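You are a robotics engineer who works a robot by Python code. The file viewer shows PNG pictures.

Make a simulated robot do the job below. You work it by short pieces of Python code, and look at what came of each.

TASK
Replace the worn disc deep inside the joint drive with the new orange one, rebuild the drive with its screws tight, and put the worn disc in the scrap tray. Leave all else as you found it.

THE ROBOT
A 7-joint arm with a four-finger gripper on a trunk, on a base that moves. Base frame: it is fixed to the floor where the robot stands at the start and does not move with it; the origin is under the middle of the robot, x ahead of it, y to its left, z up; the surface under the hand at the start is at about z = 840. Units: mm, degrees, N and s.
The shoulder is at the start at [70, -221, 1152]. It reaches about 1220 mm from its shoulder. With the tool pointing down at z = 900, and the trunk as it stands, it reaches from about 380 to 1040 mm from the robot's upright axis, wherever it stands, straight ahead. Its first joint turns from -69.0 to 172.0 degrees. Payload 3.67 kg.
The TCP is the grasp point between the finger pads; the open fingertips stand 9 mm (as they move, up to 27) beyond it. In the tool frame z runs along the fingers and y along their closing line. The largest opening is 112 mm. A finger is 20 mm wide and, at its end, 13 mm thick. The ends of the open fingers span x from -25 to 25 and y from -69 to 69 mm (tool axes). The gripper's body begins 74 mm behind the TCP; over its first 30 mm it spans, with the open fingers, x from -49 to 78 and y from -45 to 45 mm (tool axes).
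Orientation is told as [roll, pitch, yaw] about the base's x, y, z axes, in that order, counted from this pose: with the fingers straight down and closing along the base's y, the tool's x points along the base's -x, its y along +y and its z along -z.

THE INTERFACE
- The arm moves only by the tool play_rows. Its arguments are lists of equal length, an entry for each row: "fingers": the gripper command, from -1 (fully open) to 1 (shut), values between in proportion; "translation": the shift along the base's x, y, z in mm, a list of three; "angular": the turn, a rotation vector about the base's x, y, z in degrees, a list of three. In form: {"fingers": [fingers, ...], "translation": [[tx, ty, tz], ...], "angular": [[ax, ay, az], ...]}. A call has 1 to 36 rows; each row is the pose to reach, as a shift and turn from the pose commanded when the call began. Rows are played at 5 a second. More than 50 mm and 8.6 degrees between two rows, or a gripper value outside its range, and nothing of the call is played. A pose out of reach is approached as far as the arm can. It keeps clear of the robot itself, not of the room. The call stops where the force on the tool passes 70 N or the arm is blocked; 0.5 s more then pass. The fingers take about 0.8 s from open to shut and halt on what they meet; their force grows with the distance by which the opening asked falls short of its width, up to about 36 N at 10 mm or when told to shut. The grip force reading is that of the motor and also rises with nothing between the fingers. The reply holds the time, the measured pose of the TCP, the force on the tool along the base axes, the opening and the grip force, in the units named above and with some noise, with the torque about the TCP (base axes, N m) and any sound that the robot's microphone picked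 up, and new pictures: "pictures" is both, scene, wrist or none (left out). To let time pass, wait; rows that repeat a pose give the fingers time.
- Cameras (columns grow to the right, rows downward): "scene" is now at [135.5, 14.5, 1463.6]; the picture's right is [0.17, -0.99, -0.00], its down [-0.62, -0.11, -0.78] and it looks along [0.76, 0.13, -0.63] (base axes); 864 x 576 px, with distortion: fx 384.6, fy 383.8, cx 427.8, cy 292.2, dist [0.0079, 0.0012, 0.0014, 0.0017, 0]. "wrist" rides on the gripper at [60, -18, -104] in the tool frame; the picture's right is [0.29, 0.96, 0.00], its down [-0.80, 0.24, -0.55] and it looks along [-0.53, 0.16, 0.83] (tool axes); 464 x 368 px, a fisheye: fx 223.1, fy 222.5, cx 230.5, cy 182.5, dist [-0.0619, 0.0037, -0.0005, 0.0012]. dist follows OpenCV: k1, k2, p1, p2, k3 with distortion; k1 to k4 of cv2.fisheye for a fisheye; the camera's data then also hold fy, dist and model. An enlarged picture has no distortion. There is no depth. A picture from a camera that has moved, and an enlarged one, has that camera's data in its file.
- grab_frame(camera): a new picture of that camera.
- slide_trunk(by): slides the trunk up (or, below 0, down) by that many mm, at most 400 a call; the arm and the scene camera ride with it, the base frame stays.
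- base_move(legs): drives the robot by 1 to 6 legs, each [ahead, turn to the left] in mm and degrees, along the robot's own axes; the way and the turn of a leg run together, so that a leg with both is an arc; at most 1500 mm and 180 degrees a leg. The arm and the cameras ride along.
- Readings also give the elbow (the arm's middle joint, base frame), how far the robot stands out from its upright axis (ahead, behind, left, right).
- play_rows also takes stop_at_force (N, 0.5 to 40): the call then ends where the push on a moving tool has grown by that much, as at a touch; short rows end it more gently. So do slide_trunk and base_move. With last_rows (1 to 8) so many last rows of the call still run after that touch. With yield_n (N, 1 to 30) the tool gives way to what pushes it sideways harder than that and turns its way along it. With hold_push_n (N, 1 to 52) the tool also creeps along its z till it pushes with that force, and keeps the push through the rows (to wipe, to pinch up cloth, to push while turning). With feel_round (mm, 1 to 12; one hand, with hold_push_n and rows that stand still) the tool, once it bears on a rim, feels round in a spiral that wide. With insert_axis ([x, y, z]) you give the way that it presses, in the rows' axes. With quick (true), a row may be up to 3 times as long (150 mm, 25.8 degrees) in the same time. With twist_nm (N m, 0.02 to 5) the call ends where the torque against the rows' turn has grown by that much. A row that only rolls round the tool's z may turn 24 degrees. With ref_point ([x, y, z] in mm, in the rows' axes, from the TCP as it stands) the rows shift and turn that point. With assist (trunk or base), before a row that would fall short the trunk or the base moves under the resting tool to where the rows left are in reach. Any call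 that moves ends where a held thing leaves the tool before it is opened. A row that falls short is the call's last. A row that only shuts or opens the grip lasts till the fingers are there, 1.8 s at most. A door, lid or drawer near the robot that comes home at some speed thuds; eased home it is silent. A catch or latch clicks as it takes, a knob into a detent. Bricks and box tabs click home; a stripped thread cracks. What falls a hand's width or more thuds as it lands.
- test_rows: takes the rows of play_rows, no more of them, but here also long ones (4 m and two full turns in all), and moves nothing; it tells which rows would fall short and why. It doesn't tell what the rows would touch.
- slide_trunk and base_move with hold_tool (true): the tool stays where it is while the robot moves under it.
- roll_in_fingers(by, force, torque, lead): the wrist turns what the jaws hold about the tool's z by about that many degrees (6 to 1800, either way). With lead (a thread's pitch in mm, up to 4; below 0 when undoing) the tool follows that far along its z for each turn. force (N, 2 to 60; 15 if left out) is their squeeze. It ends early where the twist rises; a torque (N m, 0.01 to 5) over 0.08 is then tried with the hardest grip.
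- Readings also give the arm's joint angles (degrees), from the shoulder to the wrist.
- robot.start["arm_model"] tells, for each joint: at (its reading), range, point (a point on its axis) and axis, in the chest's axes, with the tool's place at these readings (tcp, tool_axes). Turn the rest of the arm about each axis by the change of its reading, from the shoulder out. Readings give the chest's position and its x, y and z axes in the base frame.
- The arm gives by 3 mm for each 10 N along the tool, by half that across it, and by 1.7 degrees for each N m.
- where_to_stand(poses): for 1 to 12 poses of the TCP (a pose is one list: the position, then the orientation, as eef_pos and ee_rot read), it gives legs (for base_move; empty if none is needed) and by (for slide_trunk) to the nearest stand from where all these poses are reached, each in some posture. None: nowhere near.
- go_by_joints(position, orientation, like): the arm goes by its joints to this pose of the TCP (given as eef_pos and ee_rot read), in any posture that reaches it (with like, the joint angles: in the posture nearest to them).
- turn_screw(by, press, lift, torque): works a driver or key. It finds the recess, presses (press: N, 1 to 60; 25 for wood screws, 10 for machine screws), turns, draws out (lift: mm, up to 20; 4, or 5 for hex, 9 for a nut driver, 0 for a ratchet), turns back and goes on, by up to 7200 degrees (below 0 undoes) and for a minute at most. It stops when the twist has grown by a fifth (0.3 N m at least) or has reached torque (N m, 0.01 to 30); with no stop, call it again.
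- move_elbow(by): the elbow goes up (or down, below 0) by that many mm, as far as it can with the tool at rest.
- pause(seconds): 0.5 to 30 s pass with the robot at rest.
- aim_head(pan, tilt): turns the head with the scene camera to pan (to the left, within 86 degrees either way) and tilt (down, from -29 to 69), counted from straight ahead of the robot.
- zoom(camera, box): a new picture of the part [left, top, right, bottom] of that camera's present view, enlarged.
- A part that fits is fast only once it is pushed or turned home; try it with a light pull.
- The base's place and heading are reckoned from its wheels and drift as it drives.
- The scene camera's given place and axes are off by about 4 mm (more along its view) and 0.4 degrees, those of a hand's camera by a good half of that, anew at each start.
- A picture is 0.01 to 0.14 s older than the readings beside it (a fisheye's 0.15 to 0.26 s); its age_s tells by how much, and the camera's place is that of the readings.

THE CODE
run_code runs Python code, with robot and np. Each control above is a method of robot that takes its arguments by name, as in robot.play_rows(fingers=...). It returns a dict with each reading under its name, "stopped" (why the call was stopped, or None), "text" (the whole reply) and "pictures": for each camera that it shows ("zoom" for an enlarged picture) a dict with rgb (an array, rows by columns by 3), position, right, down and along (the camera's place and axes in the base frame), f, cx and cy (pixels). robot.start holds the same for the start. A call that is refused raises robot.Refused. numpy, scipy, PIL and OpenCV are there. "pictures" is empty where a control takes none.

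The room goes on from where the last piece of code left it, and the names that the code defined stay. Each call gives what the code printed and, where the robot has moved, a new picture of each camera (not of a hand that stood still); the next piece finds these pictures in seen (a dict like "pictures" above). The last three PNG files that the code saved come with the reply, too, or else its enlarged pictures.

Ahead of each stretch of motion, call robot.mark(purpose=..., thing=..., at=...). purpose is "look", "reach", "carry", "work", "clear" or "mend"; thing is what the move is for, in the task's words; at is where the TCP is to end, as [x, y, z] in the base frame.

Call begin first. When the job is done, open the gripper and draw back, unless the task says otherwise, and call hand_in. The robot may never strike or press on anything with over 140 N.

Request:
begin()

```text
The code runs in /workdir/runs/start0.
time_s: 0.0
eef_pos: [629.1, 96.8, 1079.4]
ee_rot: [0.0, 0.0, 0.0]
contact_force: [0.5, -0.5, -0.1]
moment: [-0.01, 0.0, -0.01]
width: 112.0
grasp_force: 0.1
joint angles: [152.1, -5.5, 33.4, 106.2, -14.6, -48.2, 42.0]
elbow: [337.4, -150.1, 1594.2]
trunk travel left (down, up): [-600.0, 240.0]
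robot x, y, heading: [4.3, 1.1, -0.2]
stands out: [698.0, 280.0, 300.0, 300.0]
chest position: [0.5, -0.3, 1151.7]
chest axes: [[1.0, 0.0, -0.0002], [0.0, 1.0, 0.0001], [0.0002, -0.0001, 1.0]]
head pan, tilt: [9.8, 39.2]
at 0 s; pictures: scene, wrist
```

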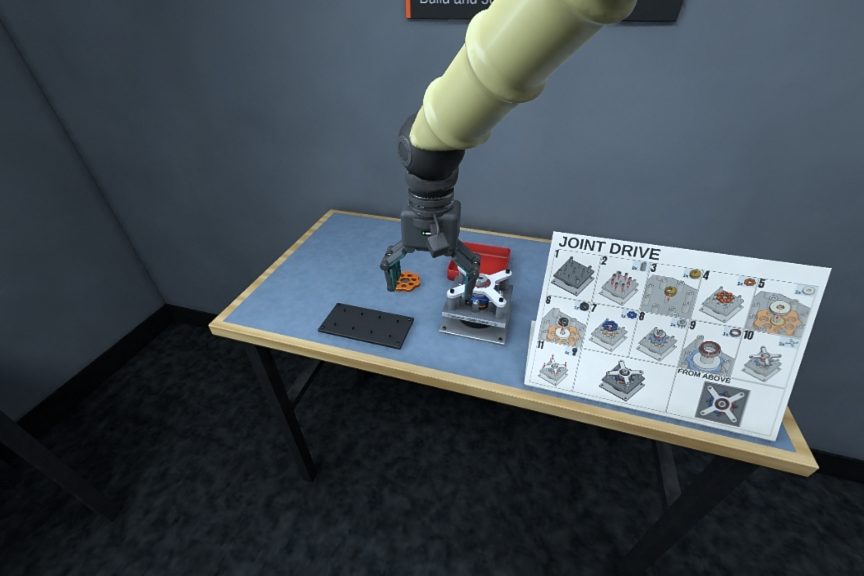

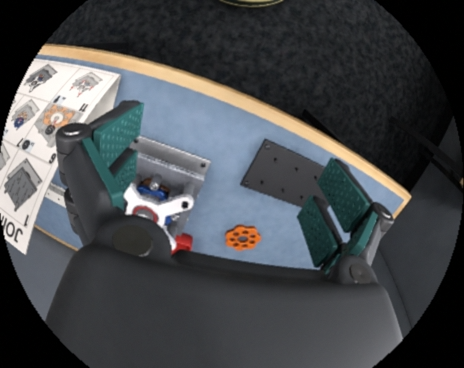

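```python
from PIL import Image
import cv2, os
def sv(p,name):
    Image.fromarray(p['rgb']).save(name)
print(robot.start.keys())
print(robot.start['arm_model'])
r=robot.zoom(camera='scene',box=[520,225,840,445]); sv(r['pictures']['zoom'],'a1.png'); print(r['text']); print({k:v for k,v in r['pictures']['zoom'].items() if k!='rgb'}, r['pictures']['zoom']['rgb'].shape)
r=robot.zoom(camera='scene',box=[420,235,560,355]); sv(r['pictures']['zoom'],'a2.png')
r=robot.zoom(camera='scene',box=[300,250,450,360]); sv(r['pictures']['zoom'],'a3.png')
```

```text
dict_keys(['stopped', 'text', 'time_s', 'eef_pos', 'ee_rot', 'contact_force', 'moment', 'width', 'grasp_force', 'joint angles', 'elbow', 'trunk travel left (down, up)', 'robot x, y, heading', 'stands out', 'chest position', 'chest axes', 'head pan, tilt', 'pictures', 'arm_model'])
{'at': [152.07, -5.49, 33.42, 106.23, -14.56, -48.23, 42.03], 'range': [[-66.0, 170.0], [-23.0, 147.0], [-147.0, 147.0], [2.0, 144.0], [-164.0, 164.0], [-115.0, 115.0], [-172.0, 172.0]], 'point': [[69.8, -136.0, 0.1], [69.8, -221.3, 0.1], [142.5, -206.4, 137.3], [338.3, -151.5, 441.5], [447.0, -65.8, 365.6], [627.9, 97.3, 148.3], [627.9, 97.3, 93.3]], 'axis': [[0.0, -1.0, 0.0001], [0.8836, -0.0001, -0.4683], [0.4661, 0.0958, 0.8795], [-0.5241, 0.8308, 0.1873], [0.5541, 0.4996, -0.6659], [0.6699, -0.7425, 0.0004], [0.0005, 0.0, -1.0]], 'slides': [False, False, False, False, False, False, False], 'tcp': [628.0, 97.3, -73.2], 'tool_axes': [[-1.0, -0.0005, -0.0005], [-0.0005, 1.0, 0.0], [0.0005, 0.0, -1.0]]}
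2.62 times; it has an f, cx and cy of its own
{'position': array([ 135.5,   14.5, 1463.6]), 'right': array([ 1.700e-01, -9.854e-01, -2.000e-04]), 'down': array([-0.6228, -0.1073, -0.775 ]), 'along': array([ 0.7637,  0.1319, -0.632 ]), 'f': 1007.9, 'cx': -220.0, 'cy': 176.4, 'age_s': 0.046} (576, 864, 3)
at 0 s; pictures: a1.png, a2.png, a3.png
```

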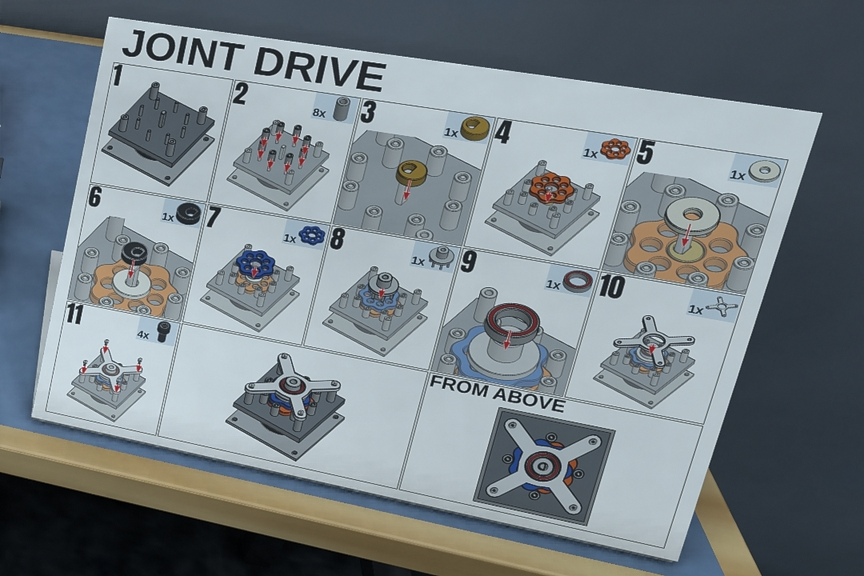

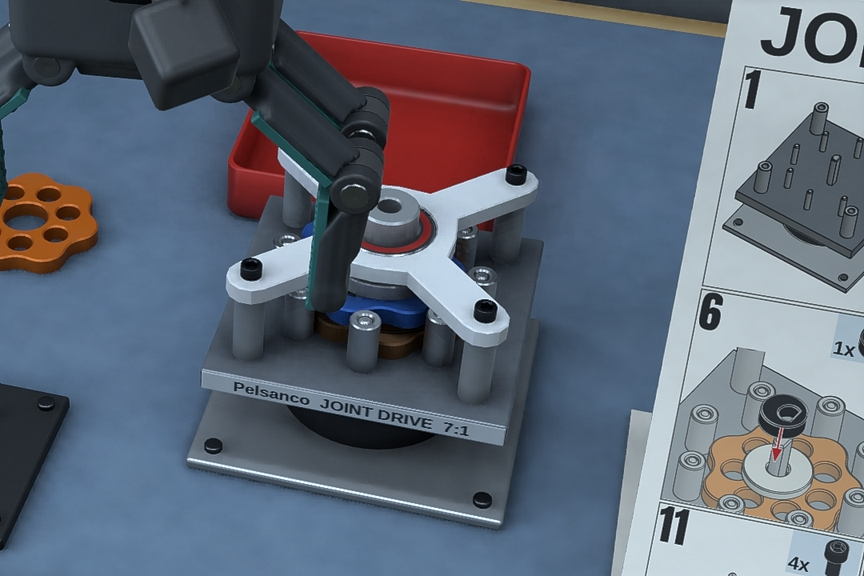

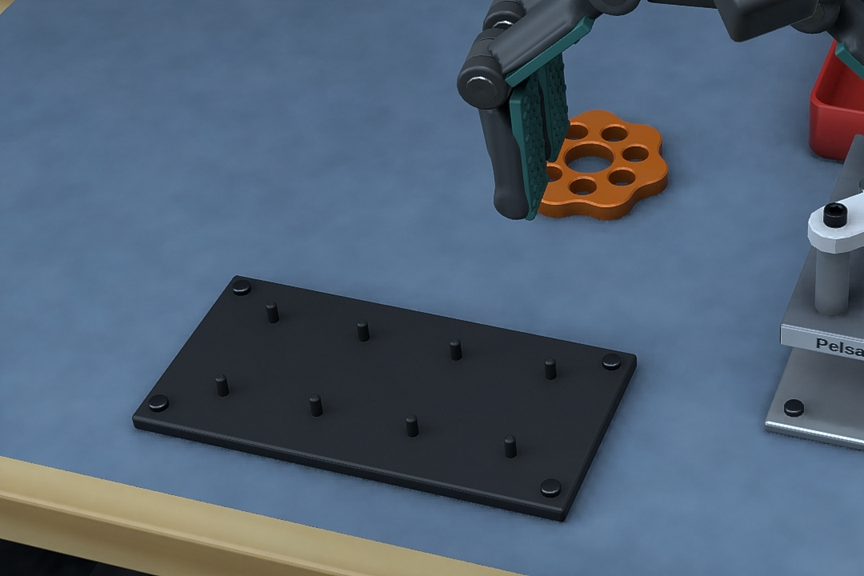

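```python
r=robot.zoom(camera='scene',box=[545,243,675,330]); sv(r['pictures']['zoom'],'a1.png')
r=robot.zoom(camera='scene',box=[640,255,820,345]); sv(r['pictures']['zoom'],'a2.png')
r=robot.zoom(camera='scene',box=[530,290,680,395]); sv(r['pictures']['zoom'],'a3.png')
```

```text
at 0 s; pictures: a1.png, a2.png, a3.png
```

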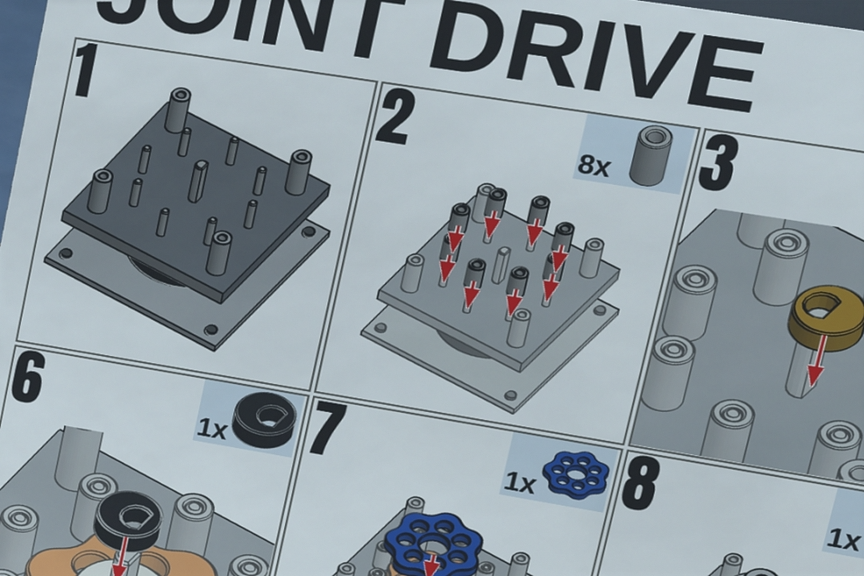

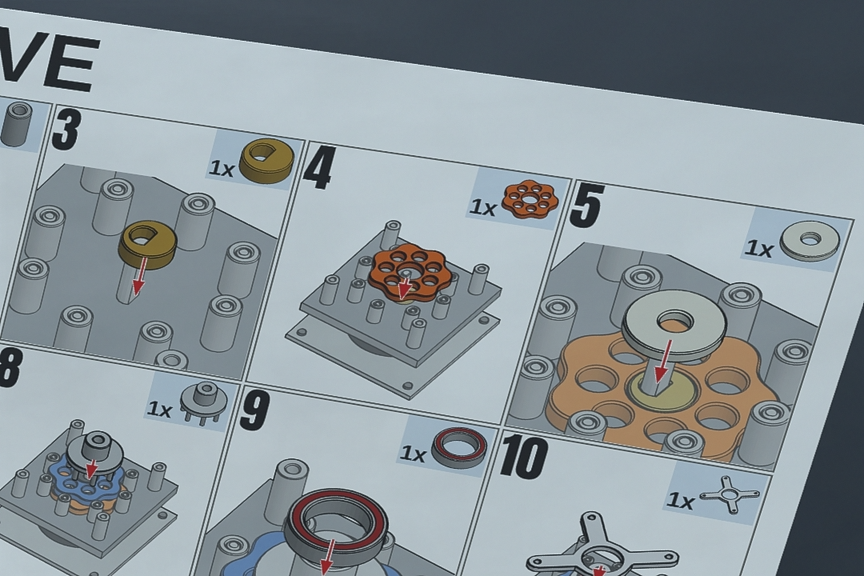

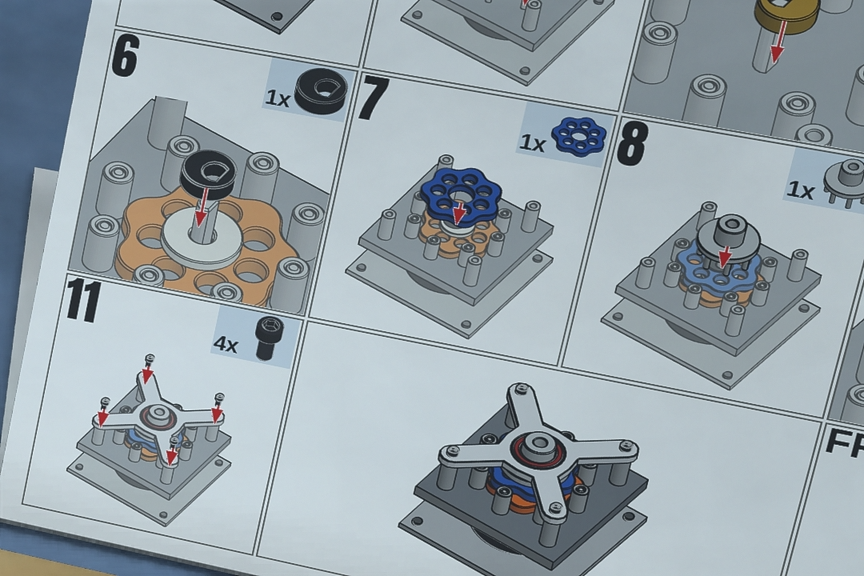

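```python
r=robot.zoom(camera='scene',box=[660,310,805,405]); sv(r['pictures']['zoom'],'a1.png')
r=robot.zoom(camera='scene',box=[660,355,790,440]); sv(r['pictures']['zoom'],'a2.png')
r=robot.zoom(camera='scene',box=[530,335,660,420]); sv(r['pictures']['zoom'],'a3.png')
```

```text
at 0 s; pictures: a1.png, a2.png, a3.png
```

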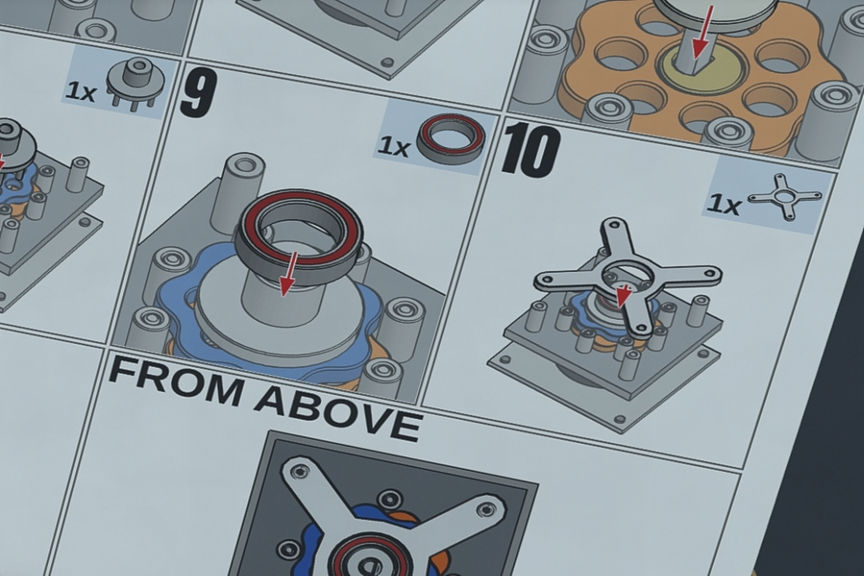

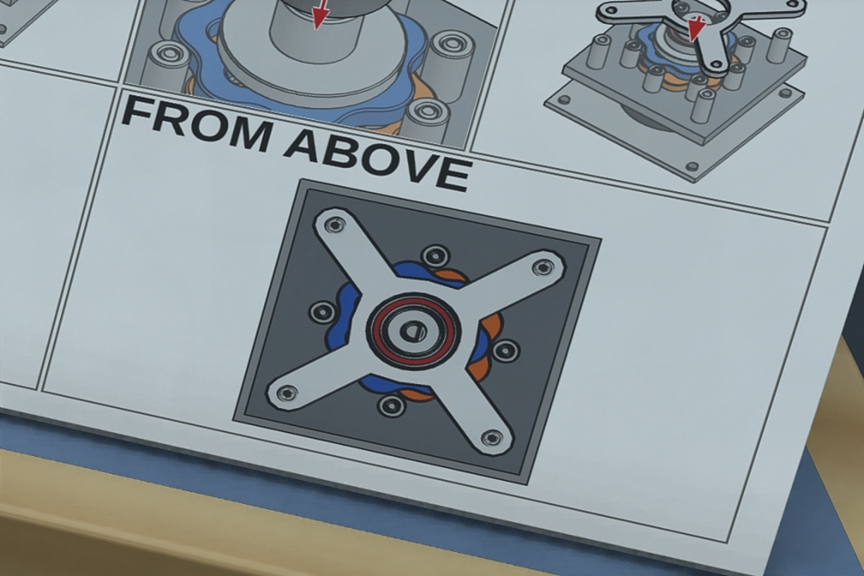

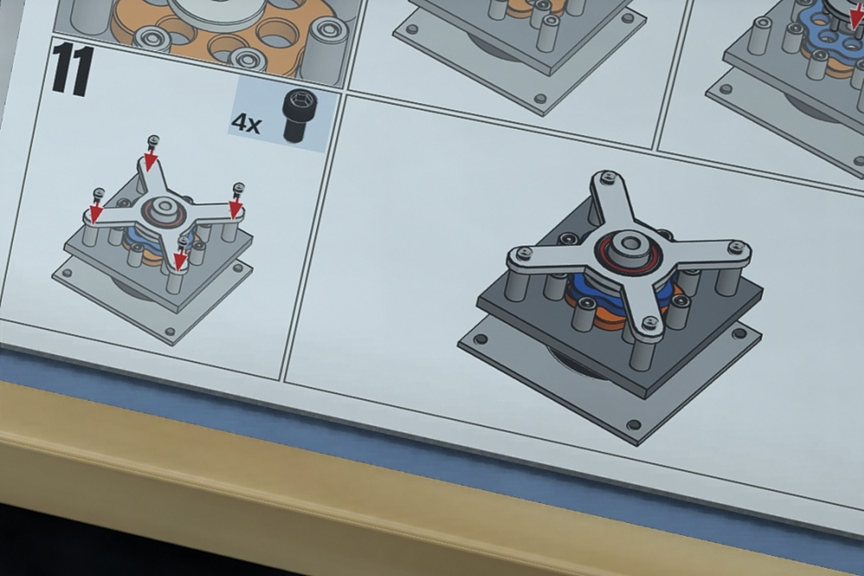

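```python
r=robot.zoom(camera='scene',box=[200,190,560,400]); sv(r['pictures']['zoom'],'a1.png')
r=robot.zoom(camera='wrist',box=[100,110,300,270]); sv(r['pictures']['zoom'],'a2.png'); print(r['text'])
r=robot.zoom(camera='wrist',box=[0,20,200,280]); sv(r['pictures']['zoom'],'a3.png')
print({k:v for k,v in robot.start['pictures']['wrist'].items() if k!='rgb'})
print({k:v for k,v in robot.start['pictures']['scene'].items() if k!='rgb'})
```

```text
1.91 times; it has an f, cx and cy of its own
{'position': array([ 567.2,   78.5, 1182.5]), 'right': array([-2.878e-01,  9.577e-01,  8.000e-04]), 'down': array([0.7963, 0.2388, 0.5558]), 'along': array([ 0.5321,  0.1605, -0.8313]), 'f': 223.1, 'cx': 230.5, 'cy': 182.5, 'fy': 222.5, 'dist': array([-0.0619,  0.0037, -0.0005,  0.0012]), 'model': 'fisheye', 'age_s': 0.194}
{'position': array([ 135.5,   14.5, 1463.6]), 'right': array([ 1.700e-01, -9.854e-01, -2.000e-04]), 'down': array([-0.6228, -0.1073, -0.775 ]), 'along': array([ 0.7637,  0.1319, -0.632 ]), 'f': 384.6, 'cx': 427.8, 'cy': 292.2, 'fy': 383.8, 'dist': array([0.0079, 0.0012, 0.0014, 0.0017, 0.    ]), 'model': 'radial', 'age_s': 0.046}
at 0 s; pictures: a1.png, a2.png, a3.png
```

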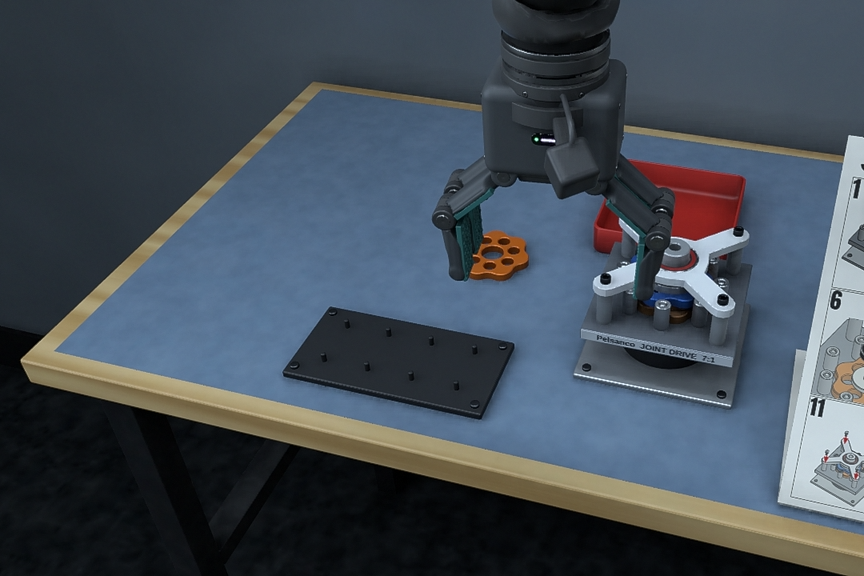

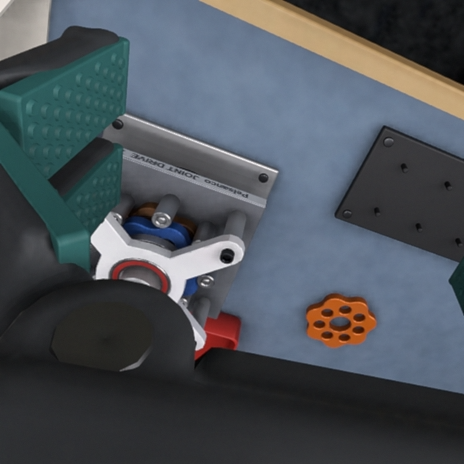

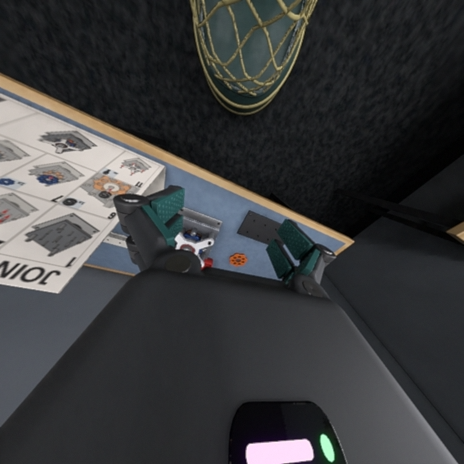

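```python
r=robot.zoom(camera='scene',box=[370,200,500,310]); sv(r['pictures']['zoom'],'a1.png')
r=robot.zoom(camera='wrist',box=[270,140,410,300]); sv(r['pictures']['zoom'],'a2.png'); print(r['text'])
r=robot.zoom(camera='scene',box=[435,260,525,350]); sv(r['pictures']['zoom'],'a3.png'); Z0=r['pictures']['zoom']; print(r['text'],{k:v for k,v in Z0.items() if k!='rgb'})
```

```text
1.75 times; it has an f, cx and cy of its own
6.39 times; it has an f, cx and cy of its own {'position': array([ 135.5,   14.5, 1463.6]), 'right': array([ 1.700e-01, -9.854e-01, -2.000e-04]), 'down': array([-0.6228, -0.1073, -0.775 ]), 'along': array([ 0.7637,  0.1319, -0.632 ]), 'f': 2457.2, 'cx': 99.0, 'cy': 206.1, 'age_s': 0.046}
at 0 s; pictures: a1.png, a2.png, a3.png
```

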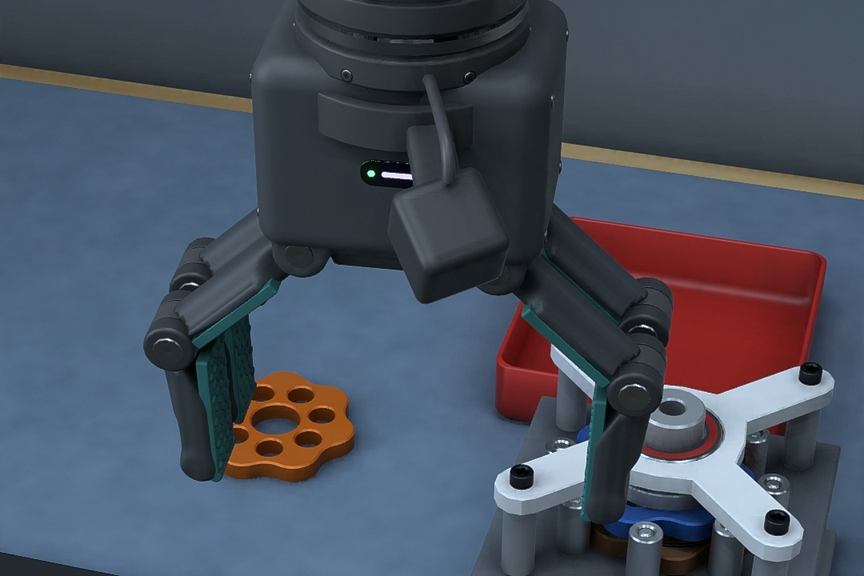

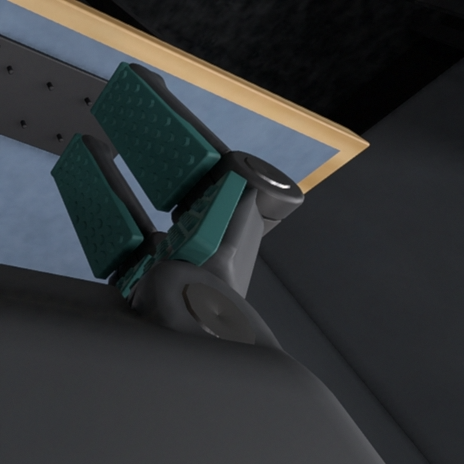

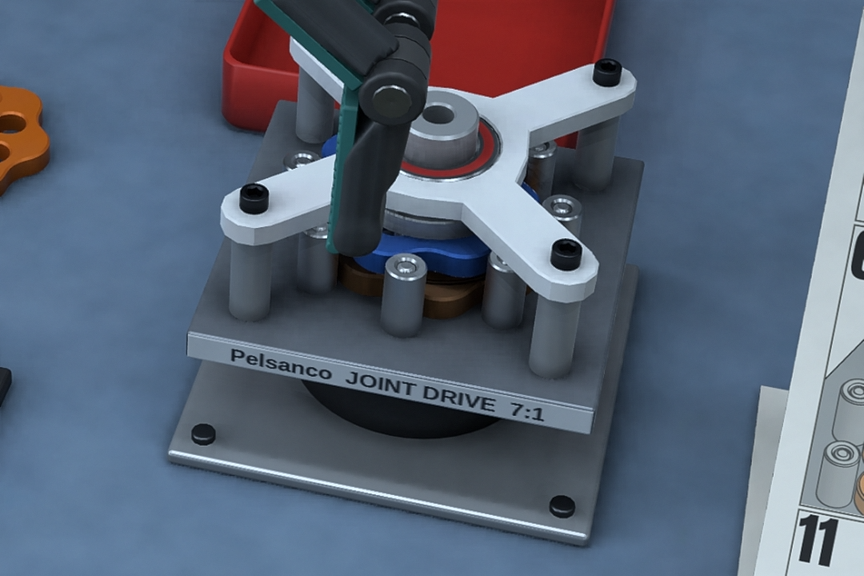

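```python
from scipy.spatial.transform import Rotation as Rot
from scipy.optimize import least_squares
np.set_printoptions(precision=2,suppress=True,linewidth=160)
def camR(p):
    R=np.array([p['right'],p['down'],p['along']],float)
    U,S,Vt=np.linalg.svd(R); return U@Vt
def ray(p,uv):
    uv=np.asarray(uv,float)
    m=p.get('model',None)
    if m is None:
        x=np.array([(uv[0]-p['cx'])/p['f'],(uv[1]-p['cy'])/p['f'],1.])
    else:
        K=np.array([[p['f'],0,p['cx']],[0,p['fy'],p['cy']],[0,0,1.]])
        if m=='fisheye':
            q=cv2.fisheye.undistortPoints(uv.reshape(1,1,2),K,np.array(p['dist'],float))[0,0]
        else:
            q=cv2.undistortPoints(uv.reshape(1,1,2),K,np.array(p['dist'],float))[0,0]
        x=np.array([q[0],q[1],1.])
    d=camR(p).T@x
    return np.array(p['position'],float),d/np.linalg.norm(d)
def proj(p,P):
    P=np.atleast_2d(np.asarray(P,float))
    X=(P-np.array(p['position']))@camR(p).T
    m=p.get('model',None)
    if m is None:
        out=np.c_[X[:,0]/X[:,2]*p['f']+p['cx'],X[:,1]/X[:,2]*p['f']+p['cy']]
    else:
        K=np.array([[p['f'],0,p['cx']],[0,p['fy'],p['cy']],[0,0,1.]])
        if m=='fisheye':
            out=cv2.fisheye.projectPoints(X.reshape(-1,1,3),np.zeros(3),np.zeros(3),K,np.array(p['dist'],float))[0].reshape(-1,2)
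        else:
            out=cv2.projectPoints(X,np.zeros(3),np.zeros(3),K,np.array(p['dist'],float))[0].reshape(-1,2)
    return out
def onz(p,uv,z):
    o,d=ray(p,uv); return o+d*(z-o[2])/d[2]
def tri(*obs):
    A=np.zeros((3,3));b=np.zeros(3);L=[]
    for p,uv in obs:
        o,d=ray(p,uv);M=np.eye(3)-np.outer(d,d);A+=M;b+=M@o;L.append((o,M))
    P=np.linalg.solve(A,b)
    return P,[round(float(np.linalg.norm(M@(P-o))),2) for o,M in L]
def Z(cam,box,name=None):
    p=robot.zoom(camera=cam,box=[float(b) for b in box])['pictures']['zoom']
    if name: sv(p,name)
    return p
def up(p,name,k=2):
    im=Image.fromarray(p['rgb']); im.resize((im.width*k,im.height*k),Image.LANCZOS).save(name)
W1=Z('wrist',[130,130,220,220]); up(W1,'a1.png')
W2=Z('wrist',[215,130,305,260]); up(W2,'a2.png')
S3=Z('scene',[310,260,440,355],'a3.png')
for p in (W1,W2,S3): print({k:v for k,v in p.items() if k!='rgb'})
```

```text
{'position': array([ 567.2,   78.5, 1182.5]), 'right': array([-0.29,  0.96,  0.  ]), 'down': array([0.8 , 0.24, 0.56]), 'along': array([ 0.53,  0.16, -0.83]), 'f': 1016.8, 'cx': 512.0, 'cy': 271.4, 'age_s': 0.194}
{'position': array([ 567.2,   78.5, 1182.5]), 'right': array([-0.29,  0.96,  0.  ]), 'down': array([0.8 , 0.24, 0.56]), 'along': array([ 0.53,  0.16, -0.83]), 'f': 727.6, 'cx': 124.1, 'cy': 184.0, 'age_s': 0.194}
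{'position': array([ 135.5,   14.5, 1463.6]), 'right': array([ 0.17, -0.99, -0.  ]), 'down': array([-0.62, -0.11, -0.78]), 'along': array([ 0.76,  0.13, -0.63]), 'f': 2326.5, 'cx': 751.8, 'cy': 195.7, 'age_s': 0.046}
at 0 s; pictures: a1.png, a2.png, a3.png
```

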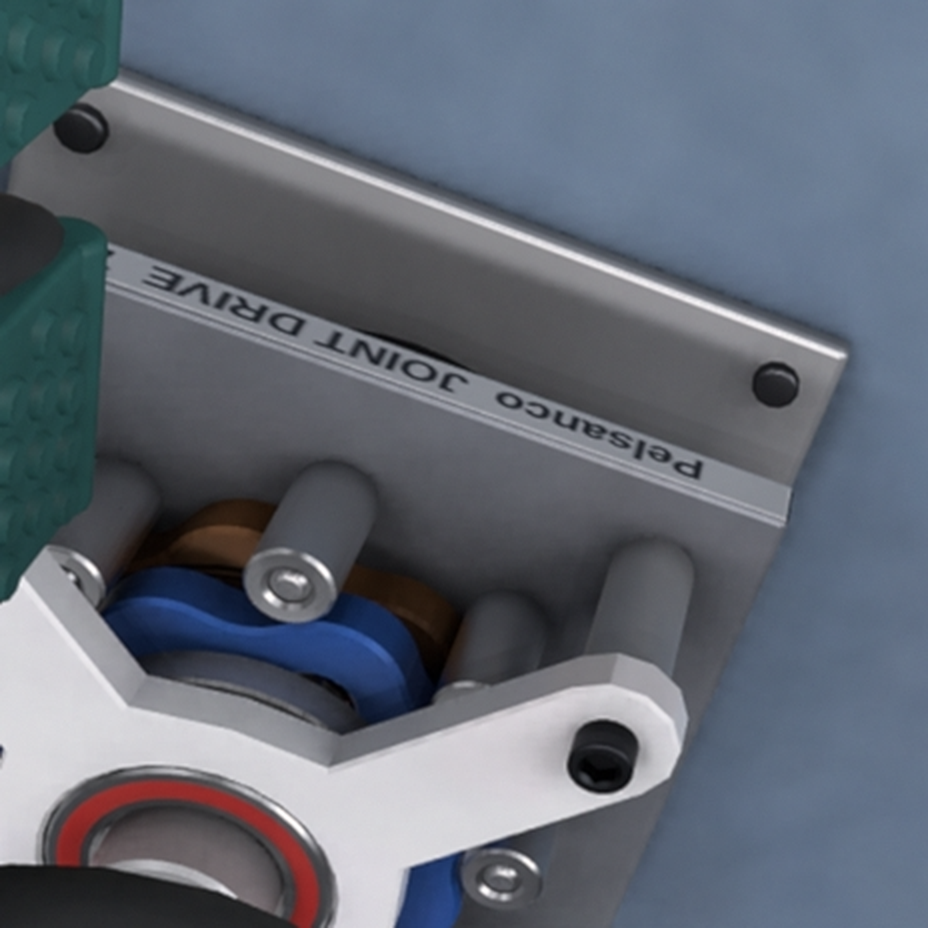

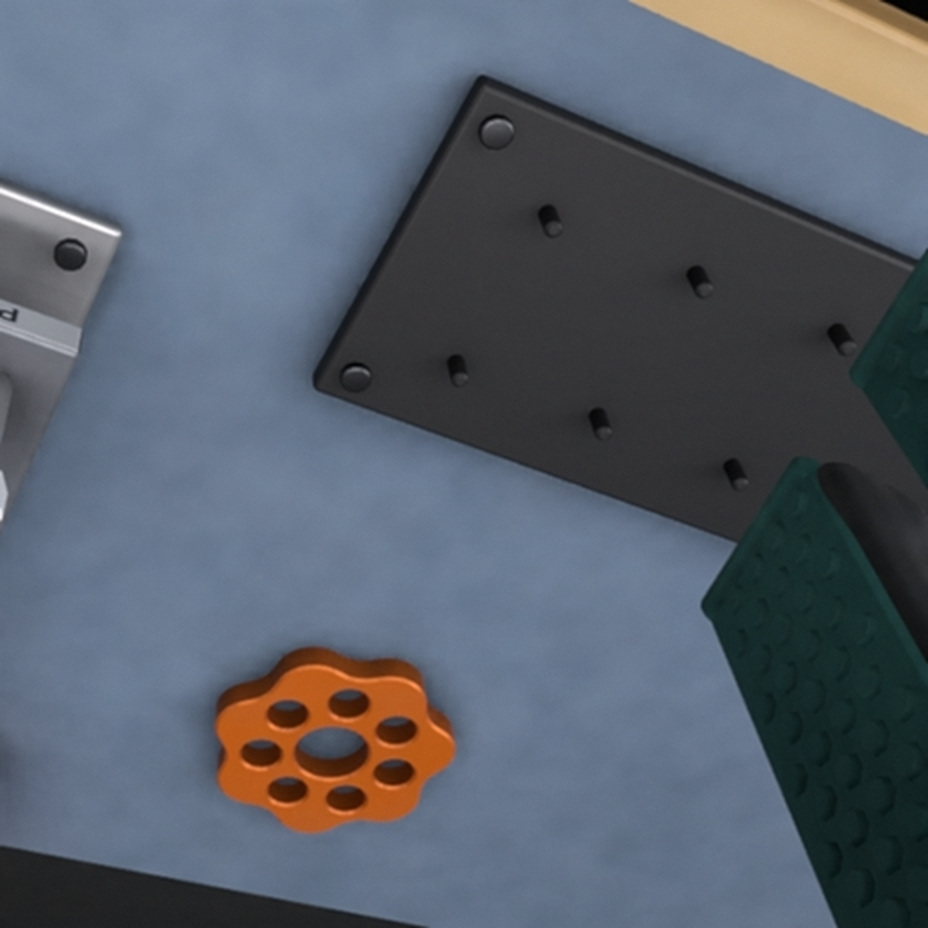

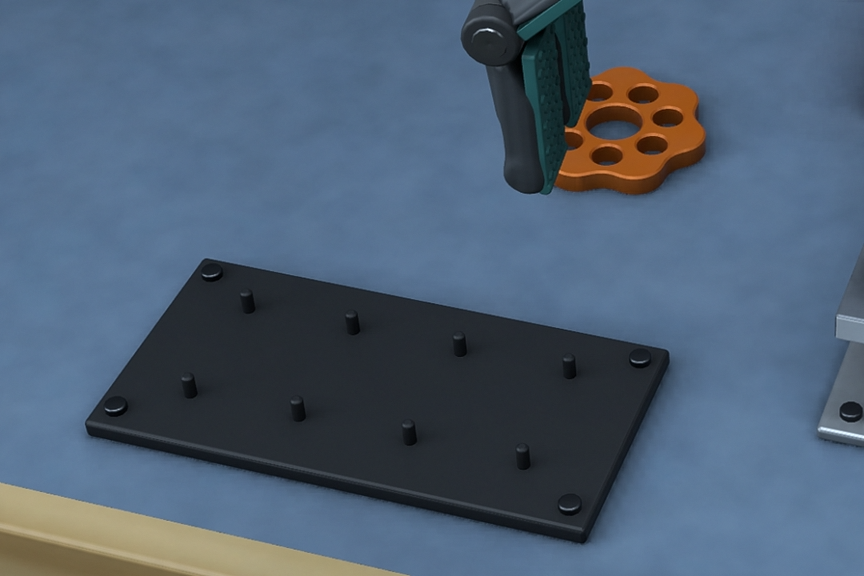

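```python
h=lambda u,v:(u/2-0.25,v/2-0.25)
pairs={'boltNL':((Z0,(203,432)),(W1,h(775,387))),
'boltNR':((Z0,(562,504)),(W1,h(77,131))),
'screwNL':((Z0,(254,191)),(W1,h(601,767))),
'rollerN':((Z0,(405,265)),(W1,h(289,584))),
'plateNLtop':((Z0,(187,333)),(W1,h(785,524))),
'rackNR':((S3,(569,502)),(W2,h(496,133))),
'rackFR':((S3,(640,356)),(W2,h(355,378))),
'pinN4':((S3,(523,448)),(W2,h(553,228))),
'pinN3':((S3,(408,425)),(W2,h(704,289))),
'pinF4':((S3,(569,358)),(W2,h(460,378))),
'pinF3':((S3,(459,337)),(W2,h(603,432))),
'disc':((S3,(614,122)),(W2,h(332,751))),
}
for k,v in pairs.items(): print(k,*tri(*v))
for k,uv in dict(NL=(254,191),NR=(566,247),FR=(607,66),hub=(437,113)).items():
    print(k,onz(Z0,uv,945))
S0=robot.start['pictures']['scene']
for k,uv in dict(tNL=(209,325),tNR=(818,468),tFL=(332,209),trayFR=(510,248),trayNL=(447,268),sheetBL=(525,385),sheetBR=(778,440)).items():
    print(k,onz(S0,uv,840))
```

```text
boltNL [763.22  86.61 844.62] [1.47, 1.47]
boltNR [748.09 -41.66 845.26] [0.92, 0.92]
screwNL [775.79  73.54 946.87] [1.22, 1.22]
rollerN [773.79  20.61 923.49] [0.86, 0.86]
plateNLtop [759.59  92.86 894.7 ] [1.32, 1.32]
rackNR [694.69 179.4  850.17] [1.72, 1.72]
rackFR [774.28 170.08 849.84] [1.64, 1.64]
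pinN4 [711.6  200.38 857.61] [2.02, 2.02]
pinN3 [716.69 245.08 857.27] [2.05, 2.05]
pinF4 [760.95 194.72 857.66] [1.91, 1.91]
pinF3 [766.25 239.23 857.24] [2.03, 2.03]
disc [913.13 210.26 854.14] [1.56, 1.56]
NL [778.96  72.7  945.  ]
NR [767.26 -31.48 945.  ]
FR [871.58 -43.48 945.  ]
hub [833.12  14.84 945.  ]
tNL [684.39 625.32 840.  ]
tNR [ 551.09 -557.08  840.  ]
tFL [1287.28  553.72  840.  ]
trayFR [1136.98  -61.43  840.  ]
trayNL [1003.28  110.18  840.  ]
sheetBL [635.41 -93.8  840.  ]
sheetBR [ 593.69 -519.8   840.  ]
at 0 s; pictures: none, as the robot has not moved
```

```python
W3=Z('wrist',[290,150,385,275]); up(W3,'a1.png')
W4=Z('wrist',[50,90,170,230]); up(W4,'a2.png')
S4=Z('scene',[372,240,422,300],'a3.png')
```

```text
at 0 s; pictures: a1.png, a2.png, a3.png
```

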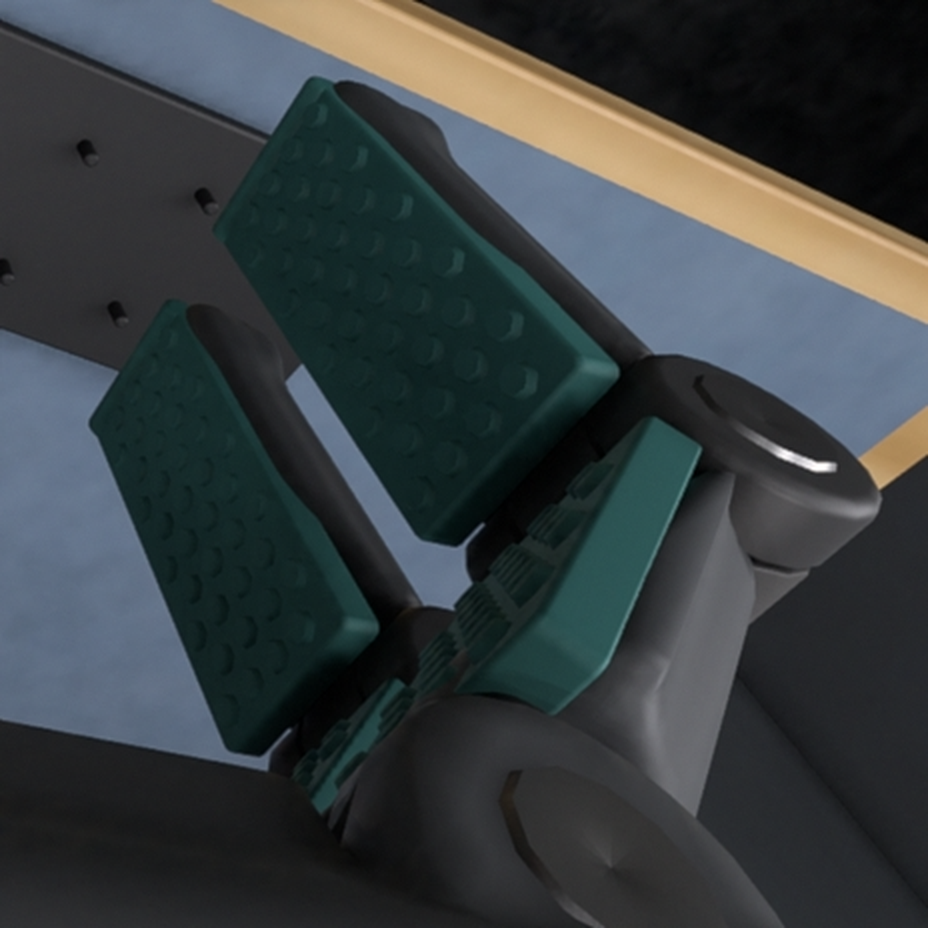

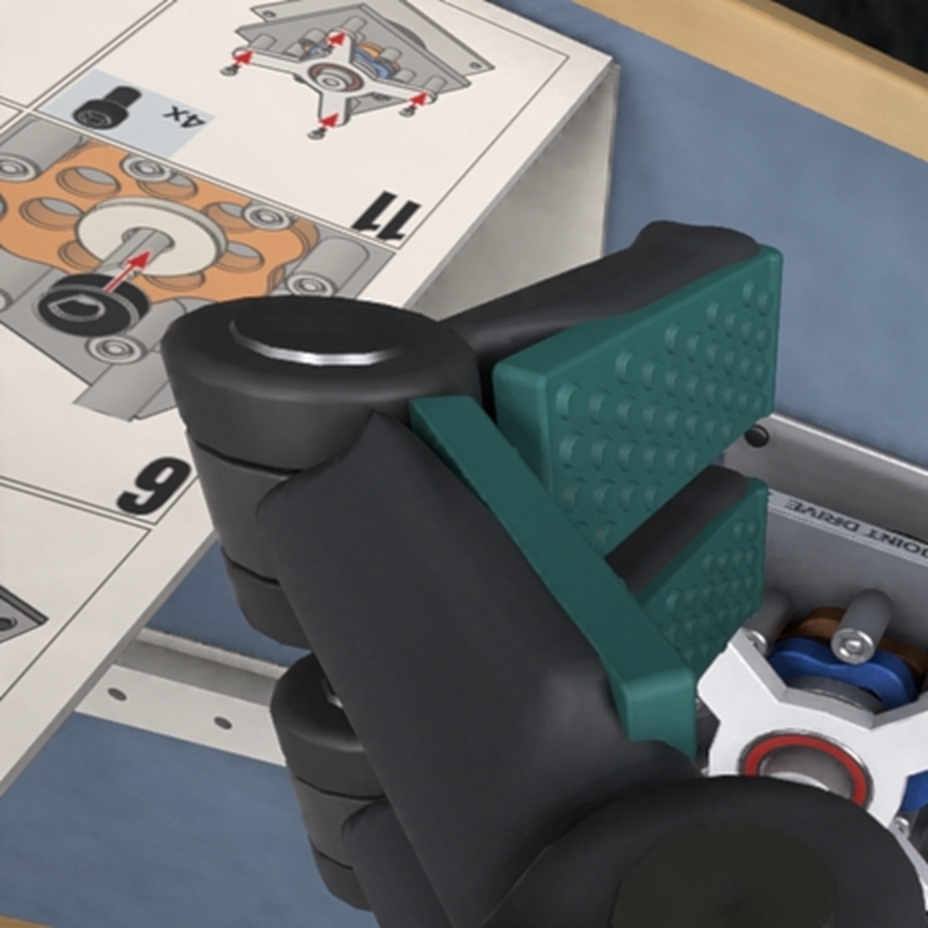

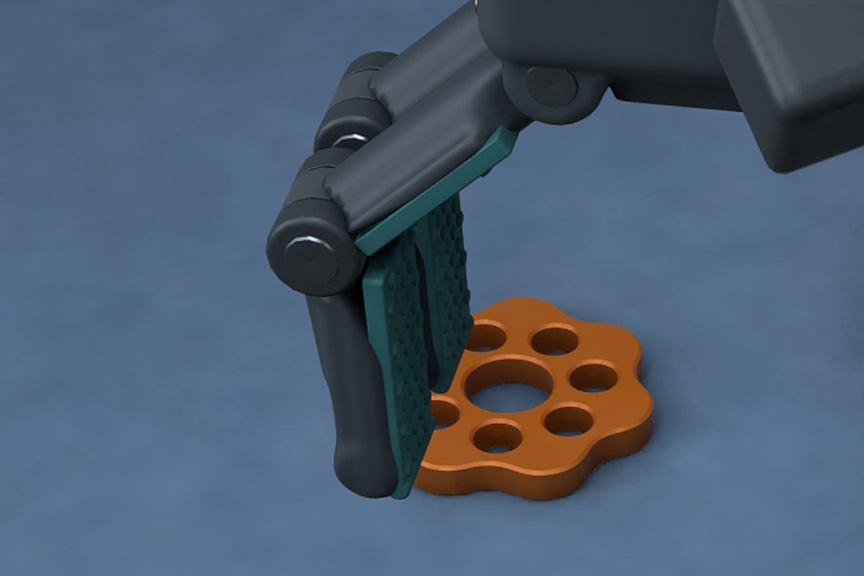

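```python
R0=np.diag([-1.,1,-1])
def toolR(rot): return Rot.from_euler('xyz',rot,degrees=True).as_matrix()@R0
tcp=np.array(robot.start['eef_pos'])
def ony(p,uv,y):
    o,d=ray(p,uv); return o+d*(y-o[1])/d[1]
for uv in [(310,78),(214,232),(163,300),(88,425),(585,372),(410,530),(345,632),(222,745)]:
    print(uv,R0@(ony(W3,h(*uv),tcp[1]+56)-tcp))
for uv in [(780,252),(773,412),(768,490),(545,375)]:
    print(uv,R0@(ony(W4,h(*uv),tcp[1]-56)-tcp))
W5=Z('wrist',[20,160,110,260]); up(W5,'a1.png')
for uv in [(118,695),(222,722)]: print(onz(W4,h(*uv),850))
S5=Z('scene',[500,200,700,400],'a2.png')
```

```text
(310, 78) [25.74 56.    7.45]
(214, 232) [ 6.36 56.    7.08]
(163, 300) [-4.35 56.    8.29]
(88, 425) [-23.84  56.     7.5 ]
(585, 372) [ 26.25  56.   -38.47]
(410, 530) [  7.36  56.   -36.47]
(345, 632) [ -3.18  56.   -38.34]
(222, 745) [-22.    56.   -36.83]
(780, 252) [ 25.97 -56.     8.67]
(773, 412) [  6.01 -56.     9.23]
(768, 490) [ -5.02 -56.     8.95]
(545, 375) [ 27.47 -56.   -37.6 ]
[ 953.52 -308.09  850.  ]
[ 957.69 -267.51  850.  ]
at 0 s; pictures: a1.png, a2.png
```

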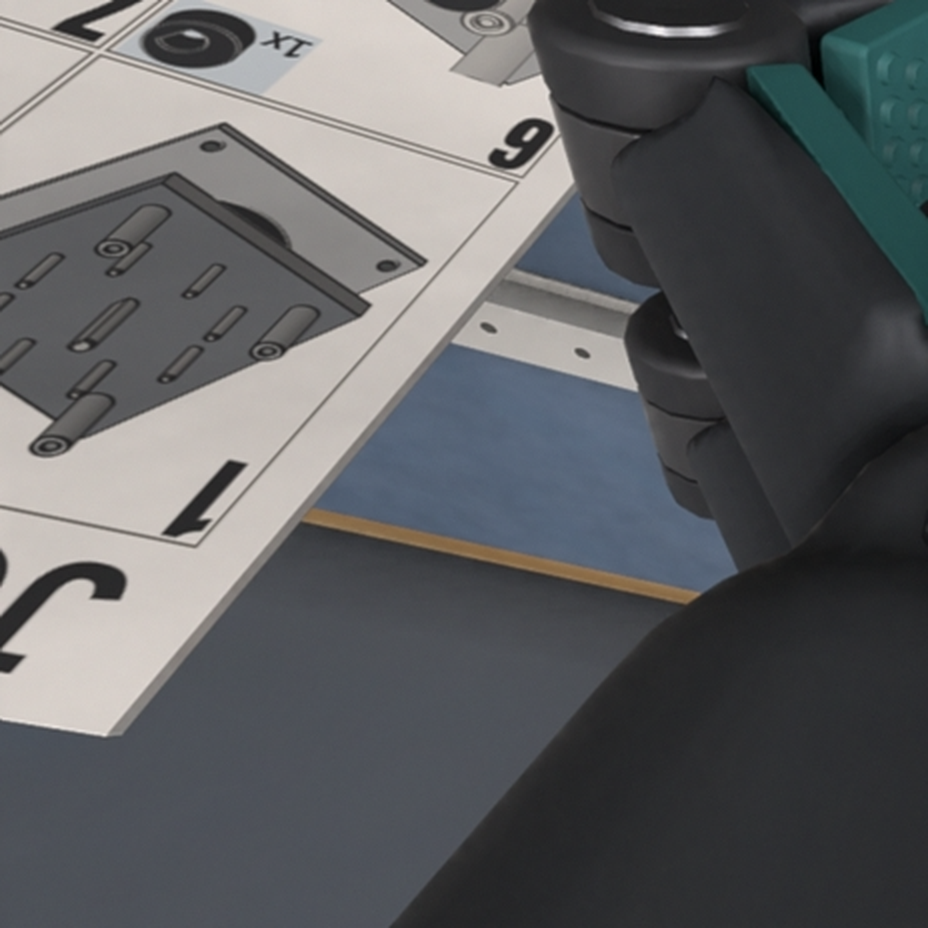

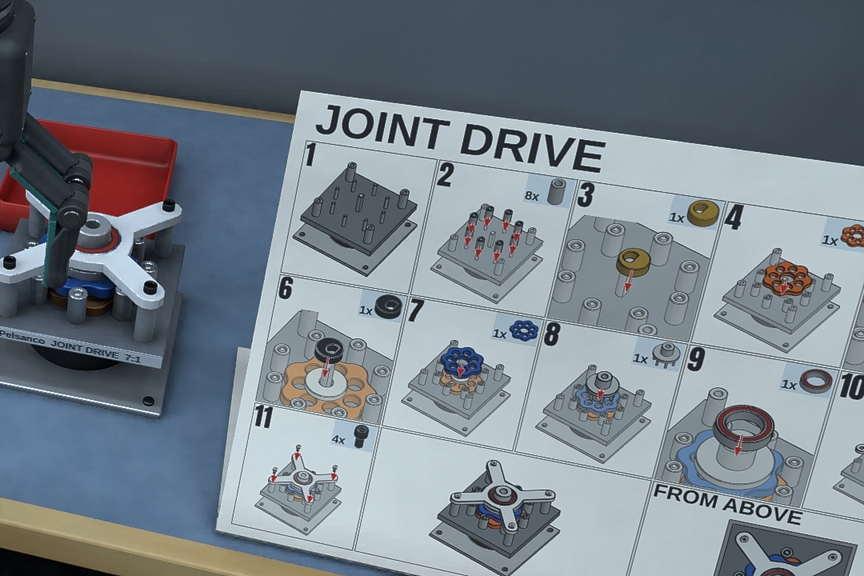

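```python
print('TL',tri((S5,(301,91)),(W5,h(106,735))))
print('BL',tri((S5,(216,529)),(W4,h(612,60))))
print('footback',onz(S5,(238,348),843))
S6=Z('scene',[760,240,864,340]); sv(S6,'a2.png')
for uv in [(554,232),(830,267)]: print(ray(S0,uv))
print(robot.where_to_stand(poses=[[1070,25,900,0,0,0],[955,-300,880,0,0,0],[700,330,870,0,0,0],[825,14,1050,0,0,0],[950,400,860,0,0,0]])['text'])
```

```text
TL (array([ 781.84, -107.07, 1104.99]), [0.39, 0.39])
BL (array([633.76, -90.1 , 844.03]), [1.54, 1.54])
footback [ 822.41 -112.94  843.  ]
(array([ 135.5,   14.5, 1463.6]), array([ 0.86, -0.16, -0.48]))
(array([ 135.5,   14.5, 1463.6]), array([ 0.68, -0.61, -0.4 ]))
legs: [[0.0, 33.7], [270.4, 0.0], [0.0, -33.7]]
by: -100.0
at 0 s; pictures: scene, wrist, a2.png
```

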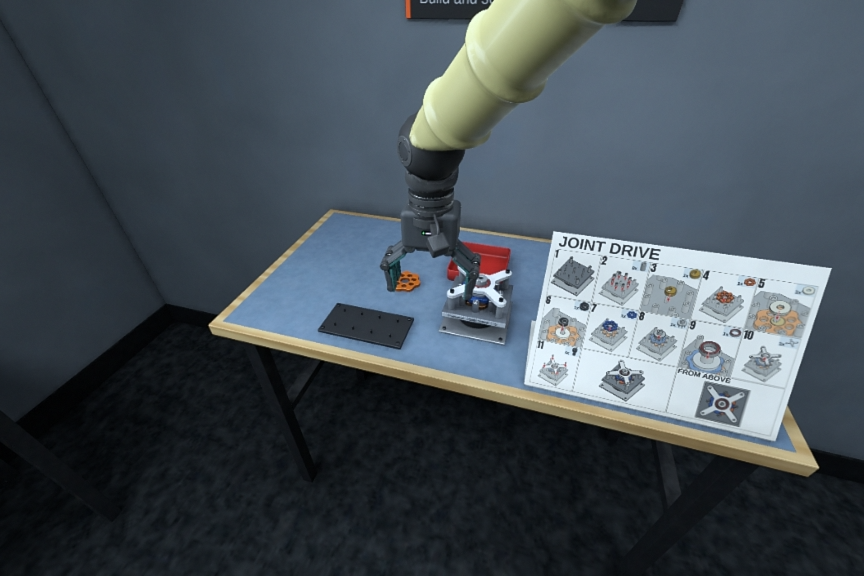

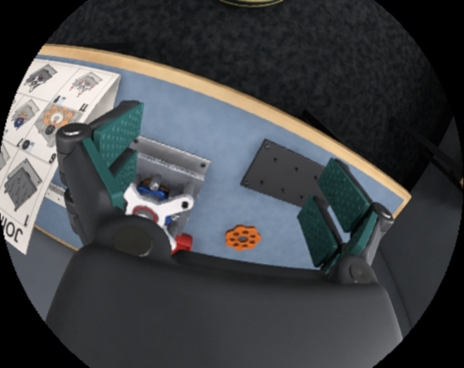

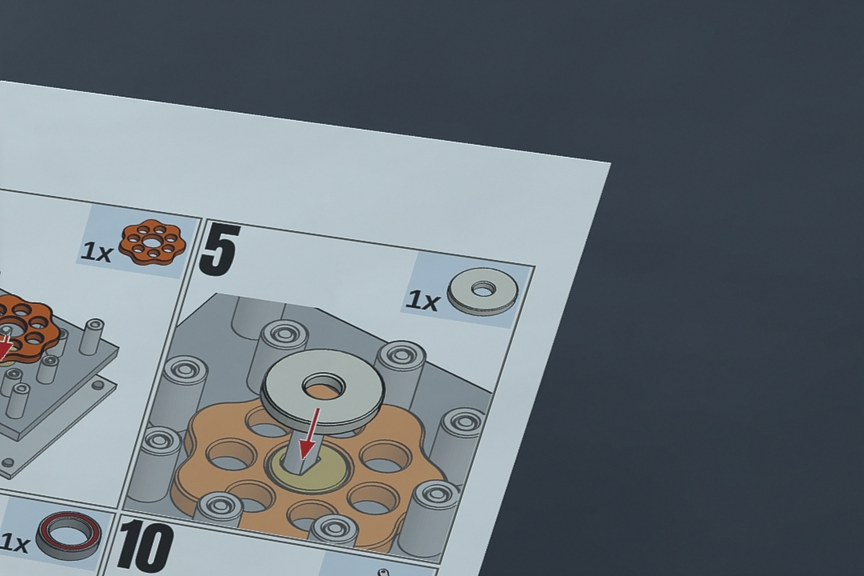

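```python
robot.mark(purpose='reach',thing='joint drive',at=[869,97,1079])
r=robot.base_move(legs=[[240,0]])
print(r['text'])
last=r
```

```text
time_s: 1.8
eef_pos: [868.1, 101.3, 1078.1]
ee_rot: [0.0, -0.1, 0.3]
contact_force: [0.1, 0.3, 0.3]
moment: [0.01, 0.0, 0.02]
width: 112.0
grasp_force: 0.1
joint angles: [152.1, -5.5, 33.4, 106.2, -14.6, -48.3, 42.0]
elbow: [579.7, -149.8, 1594.1]
trunk travel left (down, up): [-600.0, 240.0]
robot x, y, heading: [238.1, 4.1, 0.2]
stands out: [697.0, 280.0, 300.0, 300.0]
chest position: [240.7, 1.3, 1150.6]
chest axes: [[1.0, 0.0043, 0.0006], [-0.0043, 1.0, 0.0001], [-0.0006, -0.0001, 1.0]]
head pan, tilt: [9.8, 39.2]
at 2 s; pictures: scene, wrist
```

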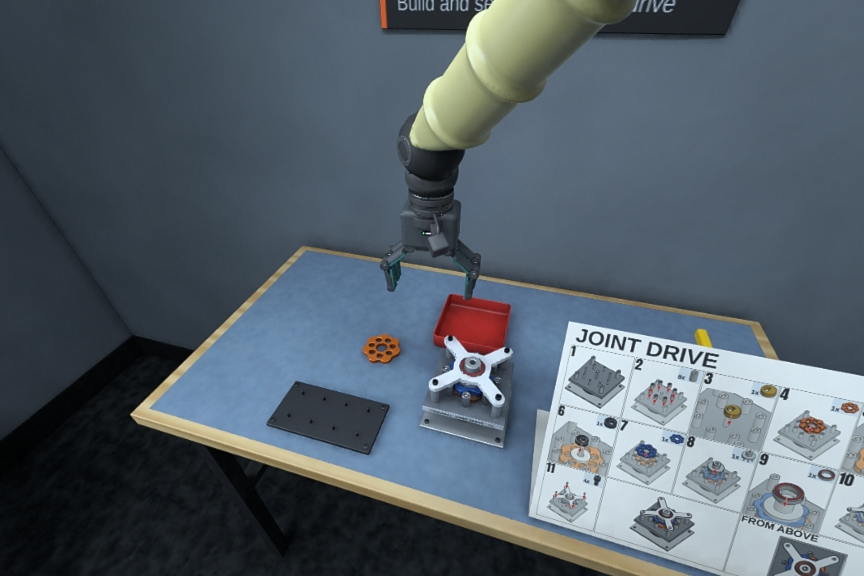

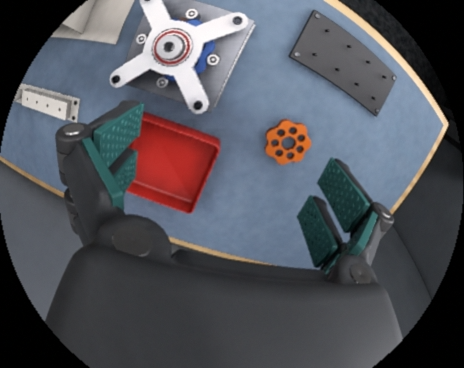

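```python
Sy=Z('scene',[660,305,760,375],'a1.png')
Wb=Z('wrist',[0,60,90,150]); up(Wb,'a2.png')
Wd=Z('wrist',[100,0,260,125]); up(Wd,'a3.png')
for p in (Sy,Wb,Wd): print({k:v for k,v in p.items() if k!='rgb'})
W_1=seen['wrist'];S_1=seen['scene']
```

```text
{'position': array([ 375.7,   15.9, 1463.7]), 'right': array([ 0.17, -0.98,  0.  ]), 'down': array([-0.62, -0.11, -0.78]), 'along': array([ 0.76,  0.14, -0.63]), 'f': 3169.9, 'cx': -1872.1, 'cy': -101.9, 'age_s': 0.015}
{'position': array([ 807.9,   83.6, 1184.3]), 'right': array([-0.29,  0.96,  0.  ]), 'down': array([0.8 , 0.24, 0.55]), 'along': array([ 0.53,  0.16, -0.83]), 'f': 235.8, 'cx': 505.6, 'cy': 505.6, 'age_s': 0.197}
{'position': array([ 807.9,   83.6, 1184.3]), 'right': array([-0.29,  0.96,  0.  ]), 'down': array([0.8 , 0.24, 0.55]), 'along': array([ 0.53,  0.16, -0.83]), 'f': 365.4, 'cx': 395.0, 'cy': 557.8, 'age_s': 0.197}
at 2 s; pictures: a1.png, a2.png, a3.png
```

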